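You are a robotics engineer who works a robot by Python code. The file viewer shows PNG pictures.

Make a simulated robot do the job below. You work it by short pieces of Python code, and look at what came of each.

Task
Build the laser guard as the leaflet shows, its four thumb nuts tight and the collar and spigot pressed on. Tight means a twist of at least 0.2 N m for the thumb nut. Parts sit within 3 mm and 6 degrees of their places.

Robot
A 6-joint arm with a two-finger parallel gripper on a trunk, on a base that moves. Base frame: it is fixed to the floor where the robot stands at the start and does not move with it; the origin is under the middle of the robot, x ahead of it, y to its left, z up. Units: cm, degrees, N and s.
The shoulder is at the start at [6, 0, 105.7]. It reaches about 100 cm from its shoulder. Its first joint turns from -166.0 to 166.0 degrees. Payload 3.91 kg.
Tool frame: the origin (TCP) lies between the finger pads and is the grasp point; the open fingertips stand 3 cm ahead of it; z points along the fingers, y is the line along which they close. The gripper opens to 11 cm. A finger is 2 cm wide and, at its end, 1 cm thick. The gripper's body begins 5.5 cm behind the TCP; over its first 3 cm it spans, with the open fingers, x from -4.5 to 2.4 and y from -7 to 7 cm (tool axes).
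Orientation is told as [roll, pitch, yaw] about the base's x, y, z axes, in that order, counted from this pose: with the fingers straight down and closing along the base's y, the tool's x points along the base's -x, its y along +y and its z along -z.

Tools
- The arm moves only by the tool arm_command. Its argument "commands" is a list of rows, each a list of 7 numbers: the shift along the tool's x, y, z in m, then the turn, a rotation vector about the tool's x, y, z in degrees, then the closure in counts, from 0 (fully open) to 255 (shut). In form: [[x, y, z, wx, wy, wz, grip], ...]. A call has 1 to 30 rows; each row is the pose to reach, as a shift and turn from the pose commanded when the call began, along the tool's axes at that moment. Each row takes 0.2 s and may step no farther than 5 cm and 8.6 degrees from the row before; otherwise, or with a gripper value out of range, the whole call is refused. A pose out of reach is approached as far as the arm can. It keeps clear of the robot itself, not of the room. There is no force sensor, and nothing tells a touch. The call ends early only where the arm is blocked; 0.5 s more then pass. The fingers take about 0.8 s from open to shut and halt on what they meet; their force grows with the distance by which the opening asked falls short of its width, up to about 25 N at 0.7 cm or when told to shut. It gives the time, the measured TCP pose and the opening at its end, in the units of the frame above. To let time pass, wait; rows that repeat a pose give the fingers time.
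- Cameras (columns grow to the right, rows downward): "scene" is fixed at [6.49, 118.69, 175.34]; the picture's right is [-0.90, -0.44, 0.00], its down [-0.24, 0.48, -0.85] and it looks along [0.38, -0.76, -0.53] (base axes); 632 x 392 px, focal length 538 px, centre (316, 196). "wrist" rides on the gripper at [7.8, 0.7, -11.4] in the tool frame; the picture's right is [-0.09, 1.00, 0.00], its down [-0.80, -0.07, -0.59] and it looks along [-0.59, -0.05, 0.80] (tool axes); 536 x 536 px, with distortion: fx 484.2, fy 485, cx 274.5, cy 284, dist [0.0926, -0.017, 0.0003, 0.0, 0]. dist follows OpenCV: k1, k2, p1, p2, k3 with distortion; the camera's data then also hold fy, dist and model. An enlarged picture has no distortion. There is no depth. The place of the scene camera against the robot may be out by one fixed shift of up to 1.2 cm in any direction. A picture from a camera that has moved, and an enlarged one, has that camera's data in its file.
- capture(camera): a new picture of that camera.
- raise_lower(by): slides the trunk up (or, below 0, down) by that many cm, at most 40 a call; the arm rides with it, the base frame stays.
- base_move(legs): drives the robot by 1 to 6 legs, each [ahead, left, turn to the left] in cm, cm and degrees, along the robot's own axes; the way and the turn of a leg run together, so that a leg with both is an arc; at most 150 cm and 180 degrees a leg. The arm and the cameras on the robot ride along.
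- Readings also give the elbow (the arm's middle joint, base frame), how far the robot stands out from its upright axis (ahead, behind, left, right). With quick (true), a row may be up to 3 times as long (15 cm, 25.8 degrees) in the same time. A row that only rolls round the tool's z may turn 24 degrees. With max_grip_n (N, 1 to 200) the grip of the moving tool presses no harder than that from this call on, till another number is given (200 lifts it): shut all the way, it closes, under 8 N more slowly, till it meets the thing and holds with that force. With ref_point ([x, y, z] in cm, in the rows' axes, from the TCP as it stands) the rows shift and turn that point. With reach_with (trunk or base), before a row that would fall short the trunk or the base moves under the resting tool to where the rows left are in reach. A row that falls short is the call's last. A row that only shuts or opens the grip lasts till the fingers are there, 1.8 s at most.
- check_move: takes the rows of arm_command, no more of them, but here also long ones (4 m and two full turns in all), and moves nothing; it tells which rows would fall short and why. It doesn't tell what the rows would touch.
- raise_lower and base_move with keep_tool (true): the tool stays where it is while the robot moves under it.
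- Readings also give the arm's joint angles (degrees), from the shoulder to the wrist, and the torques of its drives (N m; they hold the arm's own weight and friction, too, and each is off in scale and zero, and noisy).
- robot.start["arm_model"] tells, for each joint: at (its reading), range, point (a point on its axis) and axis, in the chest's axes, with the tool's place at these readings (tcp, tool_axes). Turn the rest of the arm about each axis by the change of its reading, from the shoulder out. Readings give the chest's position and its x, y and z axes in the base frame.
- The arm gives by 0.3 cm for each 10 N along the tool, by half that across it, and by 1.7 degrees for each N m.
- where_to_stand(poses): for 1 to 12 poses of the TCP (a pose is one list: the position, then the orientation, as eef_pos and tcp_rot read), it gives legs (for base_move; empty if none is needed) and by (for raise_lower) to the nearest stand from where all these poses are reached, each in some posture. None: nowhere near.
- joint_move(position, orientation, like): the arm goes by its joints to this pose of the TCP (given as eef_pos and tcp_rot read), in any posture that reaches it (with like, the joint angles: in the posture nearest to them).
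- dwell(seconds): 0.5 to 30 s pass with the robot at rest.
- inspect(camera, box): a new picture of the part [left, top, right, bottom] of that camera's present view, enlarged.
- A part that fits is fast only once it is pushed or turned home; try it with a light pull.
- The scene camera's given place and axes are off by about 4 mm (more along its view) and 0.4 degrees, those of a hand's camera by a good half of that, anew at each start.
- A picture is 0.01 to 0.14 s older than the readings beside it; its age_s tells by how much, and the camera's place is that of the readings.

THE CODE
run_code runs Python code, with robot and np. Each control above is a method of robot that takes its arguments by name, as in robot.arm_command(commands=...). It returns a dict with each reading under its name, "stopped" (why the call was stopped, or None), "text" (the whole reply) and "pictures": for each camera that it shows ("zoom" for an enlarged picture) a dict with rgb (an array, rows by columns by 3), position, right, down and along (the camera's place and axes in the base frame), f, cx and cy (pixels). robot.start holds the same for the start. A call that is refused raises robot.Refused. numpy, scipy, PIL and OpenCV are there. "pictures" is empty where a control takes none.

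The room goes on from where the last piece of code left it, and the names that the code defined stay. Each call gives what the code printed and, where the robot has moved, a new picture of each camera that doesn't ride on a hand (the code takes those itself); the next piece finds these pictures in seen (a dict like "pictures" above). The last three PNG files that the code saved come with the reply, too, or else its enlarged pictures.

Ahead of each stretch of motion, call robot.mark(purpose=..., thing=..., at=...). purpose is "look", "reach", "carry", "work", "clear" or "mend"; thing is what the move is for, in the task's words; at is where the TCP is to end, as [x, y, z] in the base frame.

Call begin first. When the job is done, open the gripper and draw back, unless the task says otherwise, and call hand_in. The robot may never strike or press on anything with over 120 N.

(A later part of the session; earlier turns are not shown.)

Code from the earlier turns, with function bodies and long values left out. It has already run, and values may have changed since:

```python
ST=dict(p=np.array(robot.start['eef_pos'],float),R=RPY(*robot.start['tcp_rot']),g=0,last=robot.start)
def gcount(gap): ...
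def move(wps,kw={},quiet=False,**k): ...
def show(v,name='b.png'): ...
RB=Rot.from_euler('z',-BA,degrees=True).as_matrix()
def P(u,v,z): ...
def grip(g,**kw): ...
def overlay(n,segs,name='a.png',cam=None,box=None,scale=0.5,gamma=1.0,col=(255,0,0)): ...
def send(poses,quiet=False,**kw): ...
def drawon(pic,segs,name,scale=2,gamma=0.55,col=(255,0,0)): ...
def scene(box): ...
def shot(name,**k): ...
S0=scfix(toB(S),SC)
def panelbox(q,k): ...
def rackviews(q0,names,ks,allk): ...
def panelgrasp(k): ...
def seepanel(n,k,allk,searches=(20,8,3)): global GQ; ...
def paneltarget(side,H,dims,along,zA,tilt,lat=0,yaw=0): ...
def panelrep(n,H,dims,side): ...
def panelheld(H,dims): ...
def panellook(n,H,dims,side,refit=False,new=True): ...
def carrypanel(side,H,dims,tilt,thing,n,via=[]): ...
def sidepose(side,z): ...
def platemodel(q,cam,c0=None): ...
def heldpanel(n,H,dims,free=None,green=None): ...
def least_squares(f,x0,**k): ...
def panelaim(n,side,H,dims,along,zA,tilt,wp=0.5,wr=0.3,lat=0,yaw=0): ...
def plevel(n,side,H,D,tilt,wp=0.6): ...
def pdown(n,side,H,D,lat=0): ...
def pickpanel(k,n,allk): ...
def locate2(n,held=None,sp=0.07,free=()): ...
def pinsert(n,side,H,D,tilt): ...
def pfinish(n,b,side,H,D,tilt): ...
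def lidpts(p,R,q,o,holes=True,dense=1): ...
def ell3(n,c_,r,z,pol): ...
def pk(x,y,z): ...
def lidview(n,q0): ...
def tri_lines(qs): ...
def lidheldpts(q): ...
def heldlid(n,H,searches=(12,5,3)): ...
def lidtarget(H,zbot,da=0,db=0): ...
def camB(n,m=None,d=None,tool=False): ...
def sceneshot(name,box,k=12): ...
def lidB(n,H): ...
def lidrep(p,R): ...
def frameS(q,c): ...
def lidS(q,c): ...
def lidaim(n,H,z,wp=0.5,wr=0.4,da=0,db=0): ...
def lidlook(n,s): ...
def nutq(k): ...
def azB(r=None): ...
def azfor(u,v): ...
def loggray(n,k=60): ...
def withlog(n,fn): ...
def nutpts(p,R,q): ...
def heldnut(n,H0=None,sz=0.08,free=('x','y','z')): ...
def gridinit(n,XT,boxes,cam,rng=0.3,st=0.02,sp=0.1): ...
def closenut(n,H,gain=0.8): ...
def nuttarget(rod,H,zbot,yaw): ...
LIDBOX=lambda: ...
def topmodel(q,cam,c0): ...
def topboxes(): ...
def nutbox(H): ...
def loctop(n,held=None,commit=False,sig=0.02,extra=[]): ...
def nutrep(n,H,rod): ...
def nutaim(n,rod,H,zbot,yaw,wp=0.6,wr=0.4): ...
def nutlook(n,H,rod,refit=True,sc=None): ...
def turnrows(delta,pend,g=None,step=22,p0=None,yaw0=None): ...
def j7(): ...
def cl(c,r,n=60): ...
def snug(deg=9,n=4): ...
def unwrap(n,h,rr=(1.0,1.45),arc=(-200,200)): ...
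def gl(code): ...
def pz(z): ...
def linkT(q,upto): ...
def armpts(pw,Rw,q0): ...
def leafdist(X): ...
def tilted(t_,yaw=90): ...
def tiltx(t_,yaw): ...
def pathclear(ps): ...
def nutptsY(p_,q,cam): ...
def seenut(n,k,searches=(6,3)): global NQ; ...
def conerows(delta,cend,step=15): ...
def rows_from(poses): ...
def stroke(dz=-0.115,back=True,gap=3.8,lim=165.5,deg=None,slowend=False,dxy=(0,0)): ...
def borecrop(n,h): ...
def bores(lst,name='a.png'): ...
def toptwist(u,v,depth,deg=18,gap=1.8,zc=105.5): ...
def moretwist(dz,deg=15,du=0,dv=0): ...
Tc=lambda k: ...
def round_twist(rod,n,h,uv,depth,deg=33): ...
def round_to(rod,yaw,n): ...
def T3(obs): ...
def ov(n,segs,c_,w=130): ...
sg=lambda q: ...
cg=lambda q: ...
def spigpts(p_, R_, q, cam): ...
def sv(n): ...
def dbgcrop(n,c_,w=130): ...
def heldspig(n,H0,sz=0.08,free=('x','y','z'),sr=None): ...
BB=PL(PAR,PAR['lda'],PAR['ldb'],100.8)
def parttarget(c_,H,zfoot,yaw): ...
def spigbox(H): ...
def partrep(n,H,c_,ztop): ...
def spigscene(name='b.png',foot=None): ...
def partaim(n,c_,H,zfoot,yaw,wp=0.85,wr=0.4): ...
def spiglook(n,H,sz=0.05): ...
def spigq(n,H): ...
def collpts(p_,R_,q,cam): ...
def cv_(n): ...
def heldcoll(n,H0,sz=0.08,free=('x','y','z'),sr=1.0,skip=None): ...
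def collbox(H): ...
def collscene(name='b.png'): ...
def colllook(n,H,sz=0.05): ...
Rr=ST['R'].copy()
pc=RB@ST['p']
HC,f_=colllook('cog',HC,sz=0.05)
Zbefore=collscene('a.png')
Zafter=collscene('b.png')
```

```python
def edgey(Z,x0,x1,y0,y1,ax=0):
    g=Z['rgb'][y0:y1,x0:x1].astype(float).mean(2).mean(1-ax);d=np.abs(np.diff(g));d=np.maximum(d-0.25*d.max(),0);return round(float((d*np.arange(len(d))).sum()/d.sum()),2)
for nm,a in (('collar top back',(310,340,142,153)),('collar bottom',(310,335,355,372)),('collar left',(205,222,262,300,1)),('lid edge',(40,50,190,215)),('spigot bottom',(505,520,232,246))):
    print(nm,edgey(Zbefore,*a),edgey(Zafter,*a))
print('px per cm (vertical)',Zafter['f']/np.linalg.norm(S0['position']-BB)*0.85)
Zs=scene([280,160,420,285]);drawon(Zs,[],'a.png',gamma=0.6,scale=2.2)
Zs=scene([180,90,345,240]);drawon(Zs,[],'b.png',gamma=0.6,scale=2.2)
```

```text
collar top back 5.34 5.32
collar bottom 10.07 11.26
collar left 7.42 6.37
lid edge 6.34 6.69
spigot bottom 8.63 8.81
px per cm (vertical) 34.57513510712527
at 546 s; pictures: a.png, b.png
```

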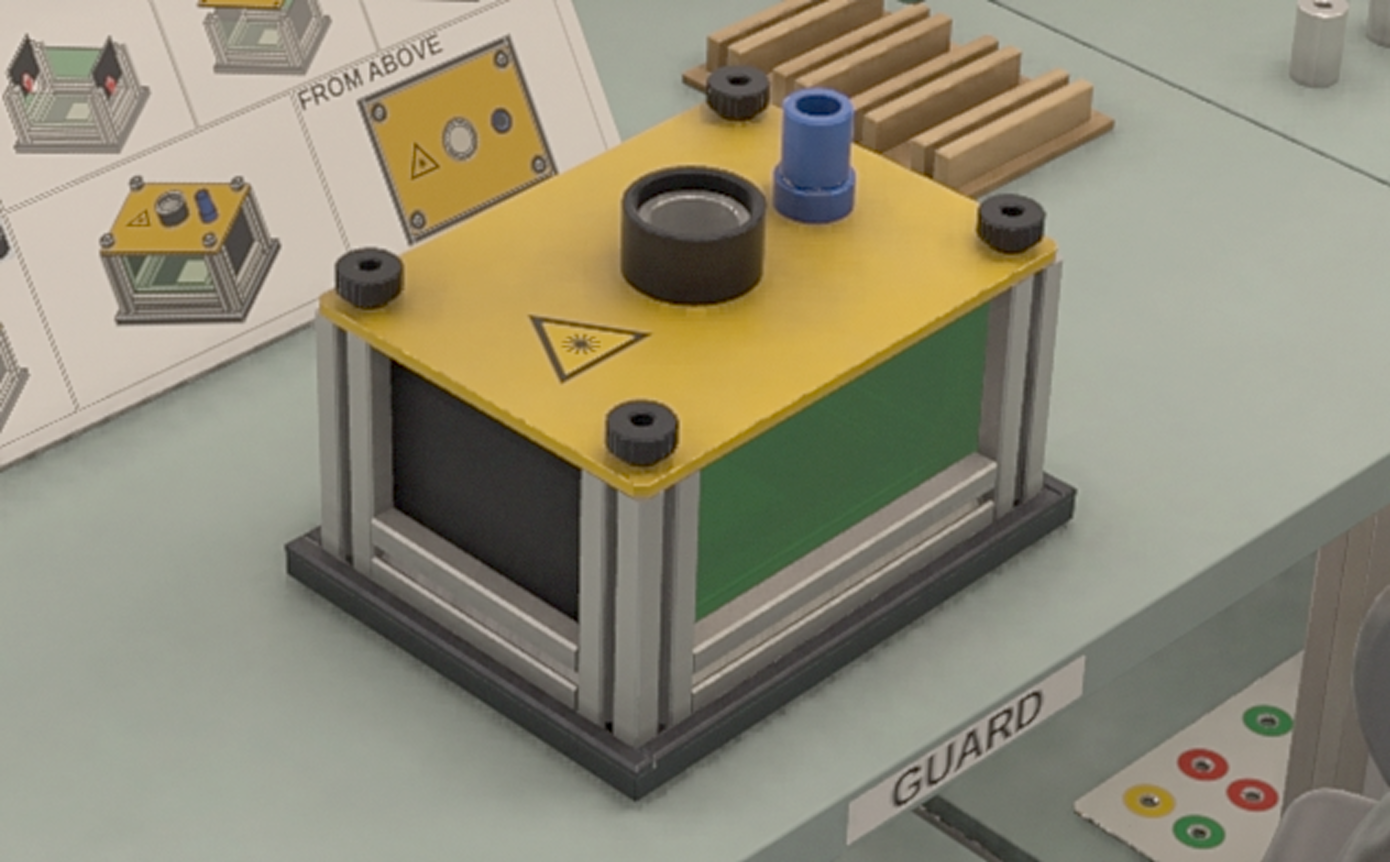

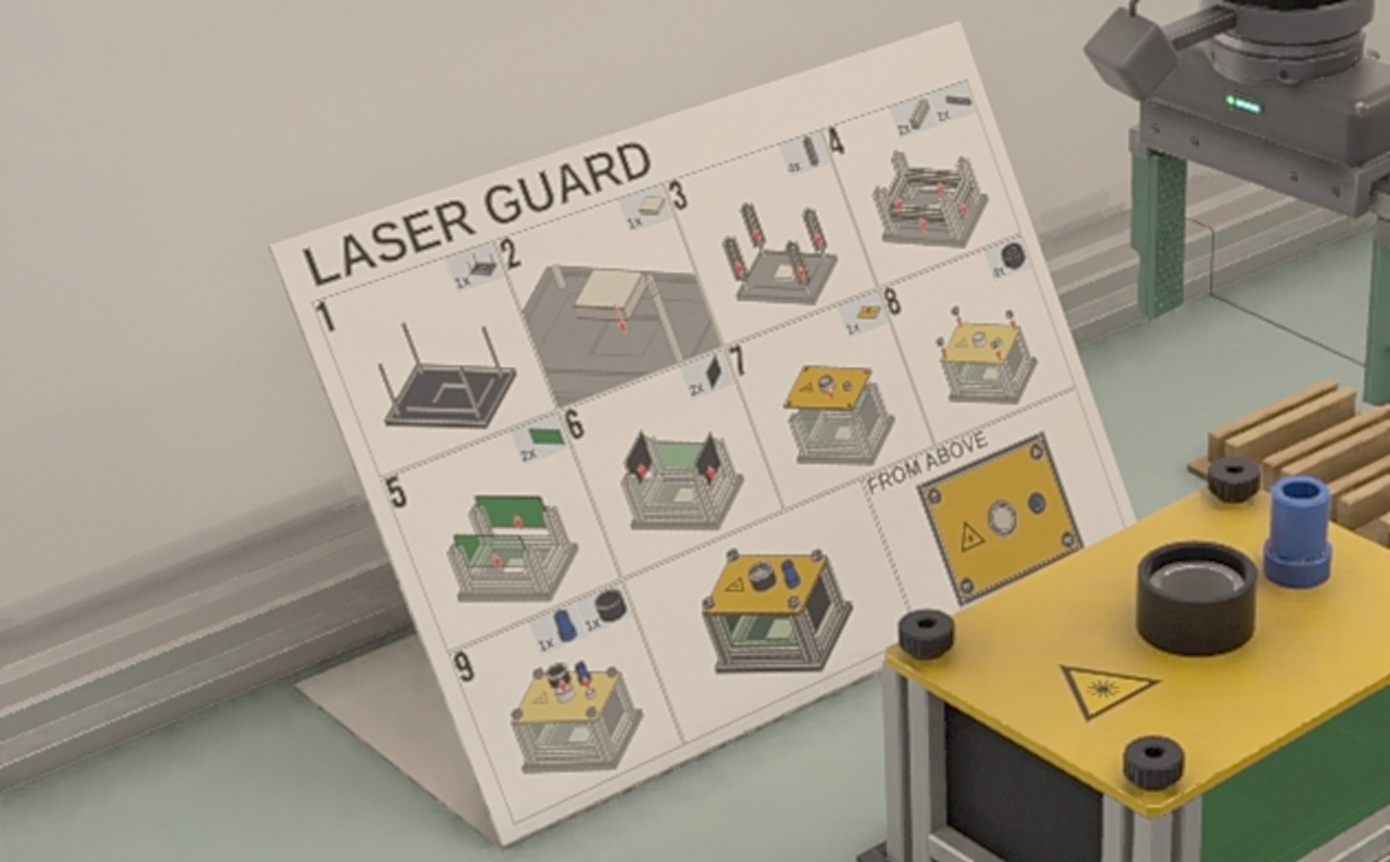

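```python
def prof(Z,x0,x1,y0,y1): return np.round(Z['rgb'][y0:y1,x0:x1].astype(float).mean(2).mean(1)).astype(int)
for nm,a in (('top back',(315,335,143,154)),('inner front rim',(318,338,249,266)),('boss back edge',(315,335,183,199)),('bottom',(312,332,358,372))):
    print(nm);print(prof(Zbefore,*a));print(prof(Zafter,*a))
Z2=collscene('a.png');print('repeat');print(prof(Z2,315,335,143,154));print(prof(Z2,318,338,249,266))
```

```text
top back
[108 108 112 115  95  63  40  31  33  32  25]
[107 108 111 114  95  65  44  36  38  37  31]
inner front rim
[37 37 37 35 29 26 26 27 26 25 22 19 18 18 15 12 11]
[41 40 40 39 38 37 37 37 37 35 32 28 27 27 23 17 13]
boss back edge
[ 2  2  2  1  4 13 21 25 27 28 26 42 70 86 81 65]
[  4   4   3   1  12  34  50  52  54  53  51  64  91 104  98  76]
bottom
[ 5  5  5  5  4  6 11 18 24 26 28 29 33 36]
[ 7  7  6  6  5  7 13 23 31 34 37 43 51 58]
repeat
[107 107 111 114  95  66  44  36  38  37  31]
[40 40 40 39 38 37 37 37 37 35 32 29 27 27 23 17 13]
at 546 s; pictures: a.png
```

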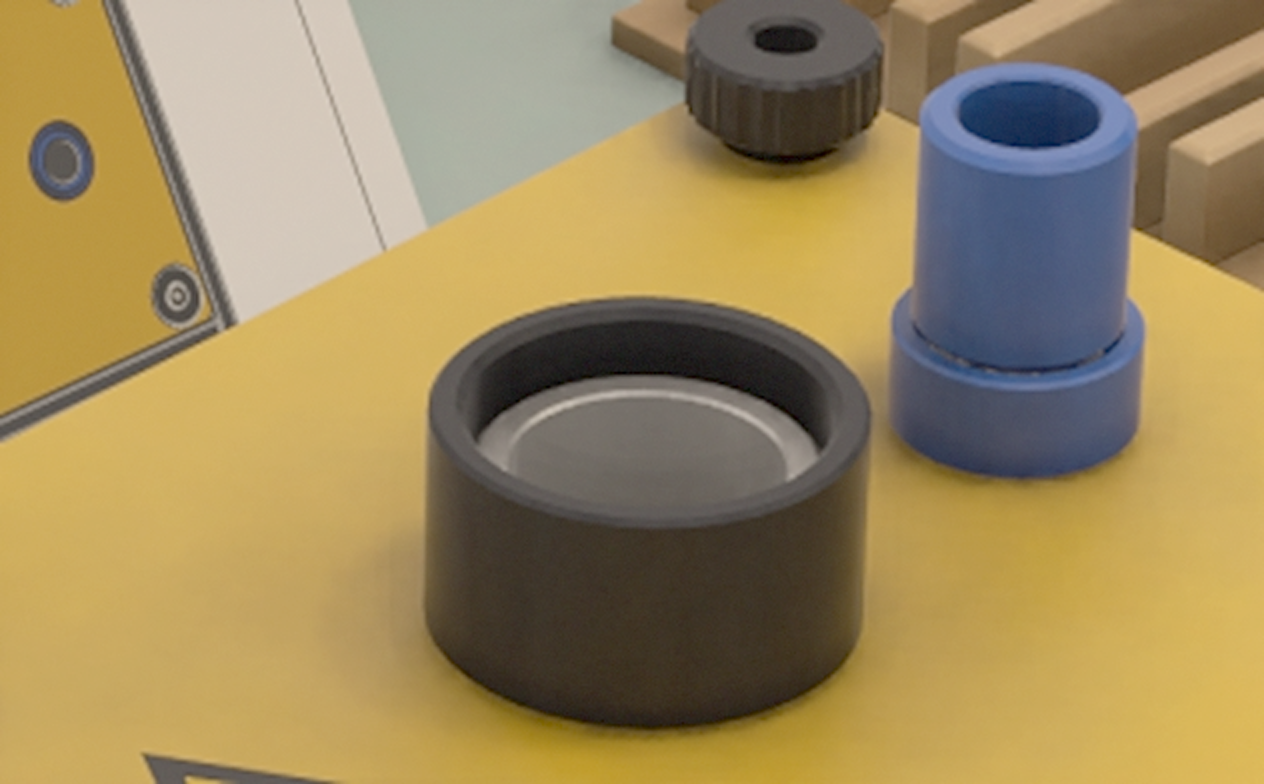

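Request:
hand_in()

```text
Handed in.
```

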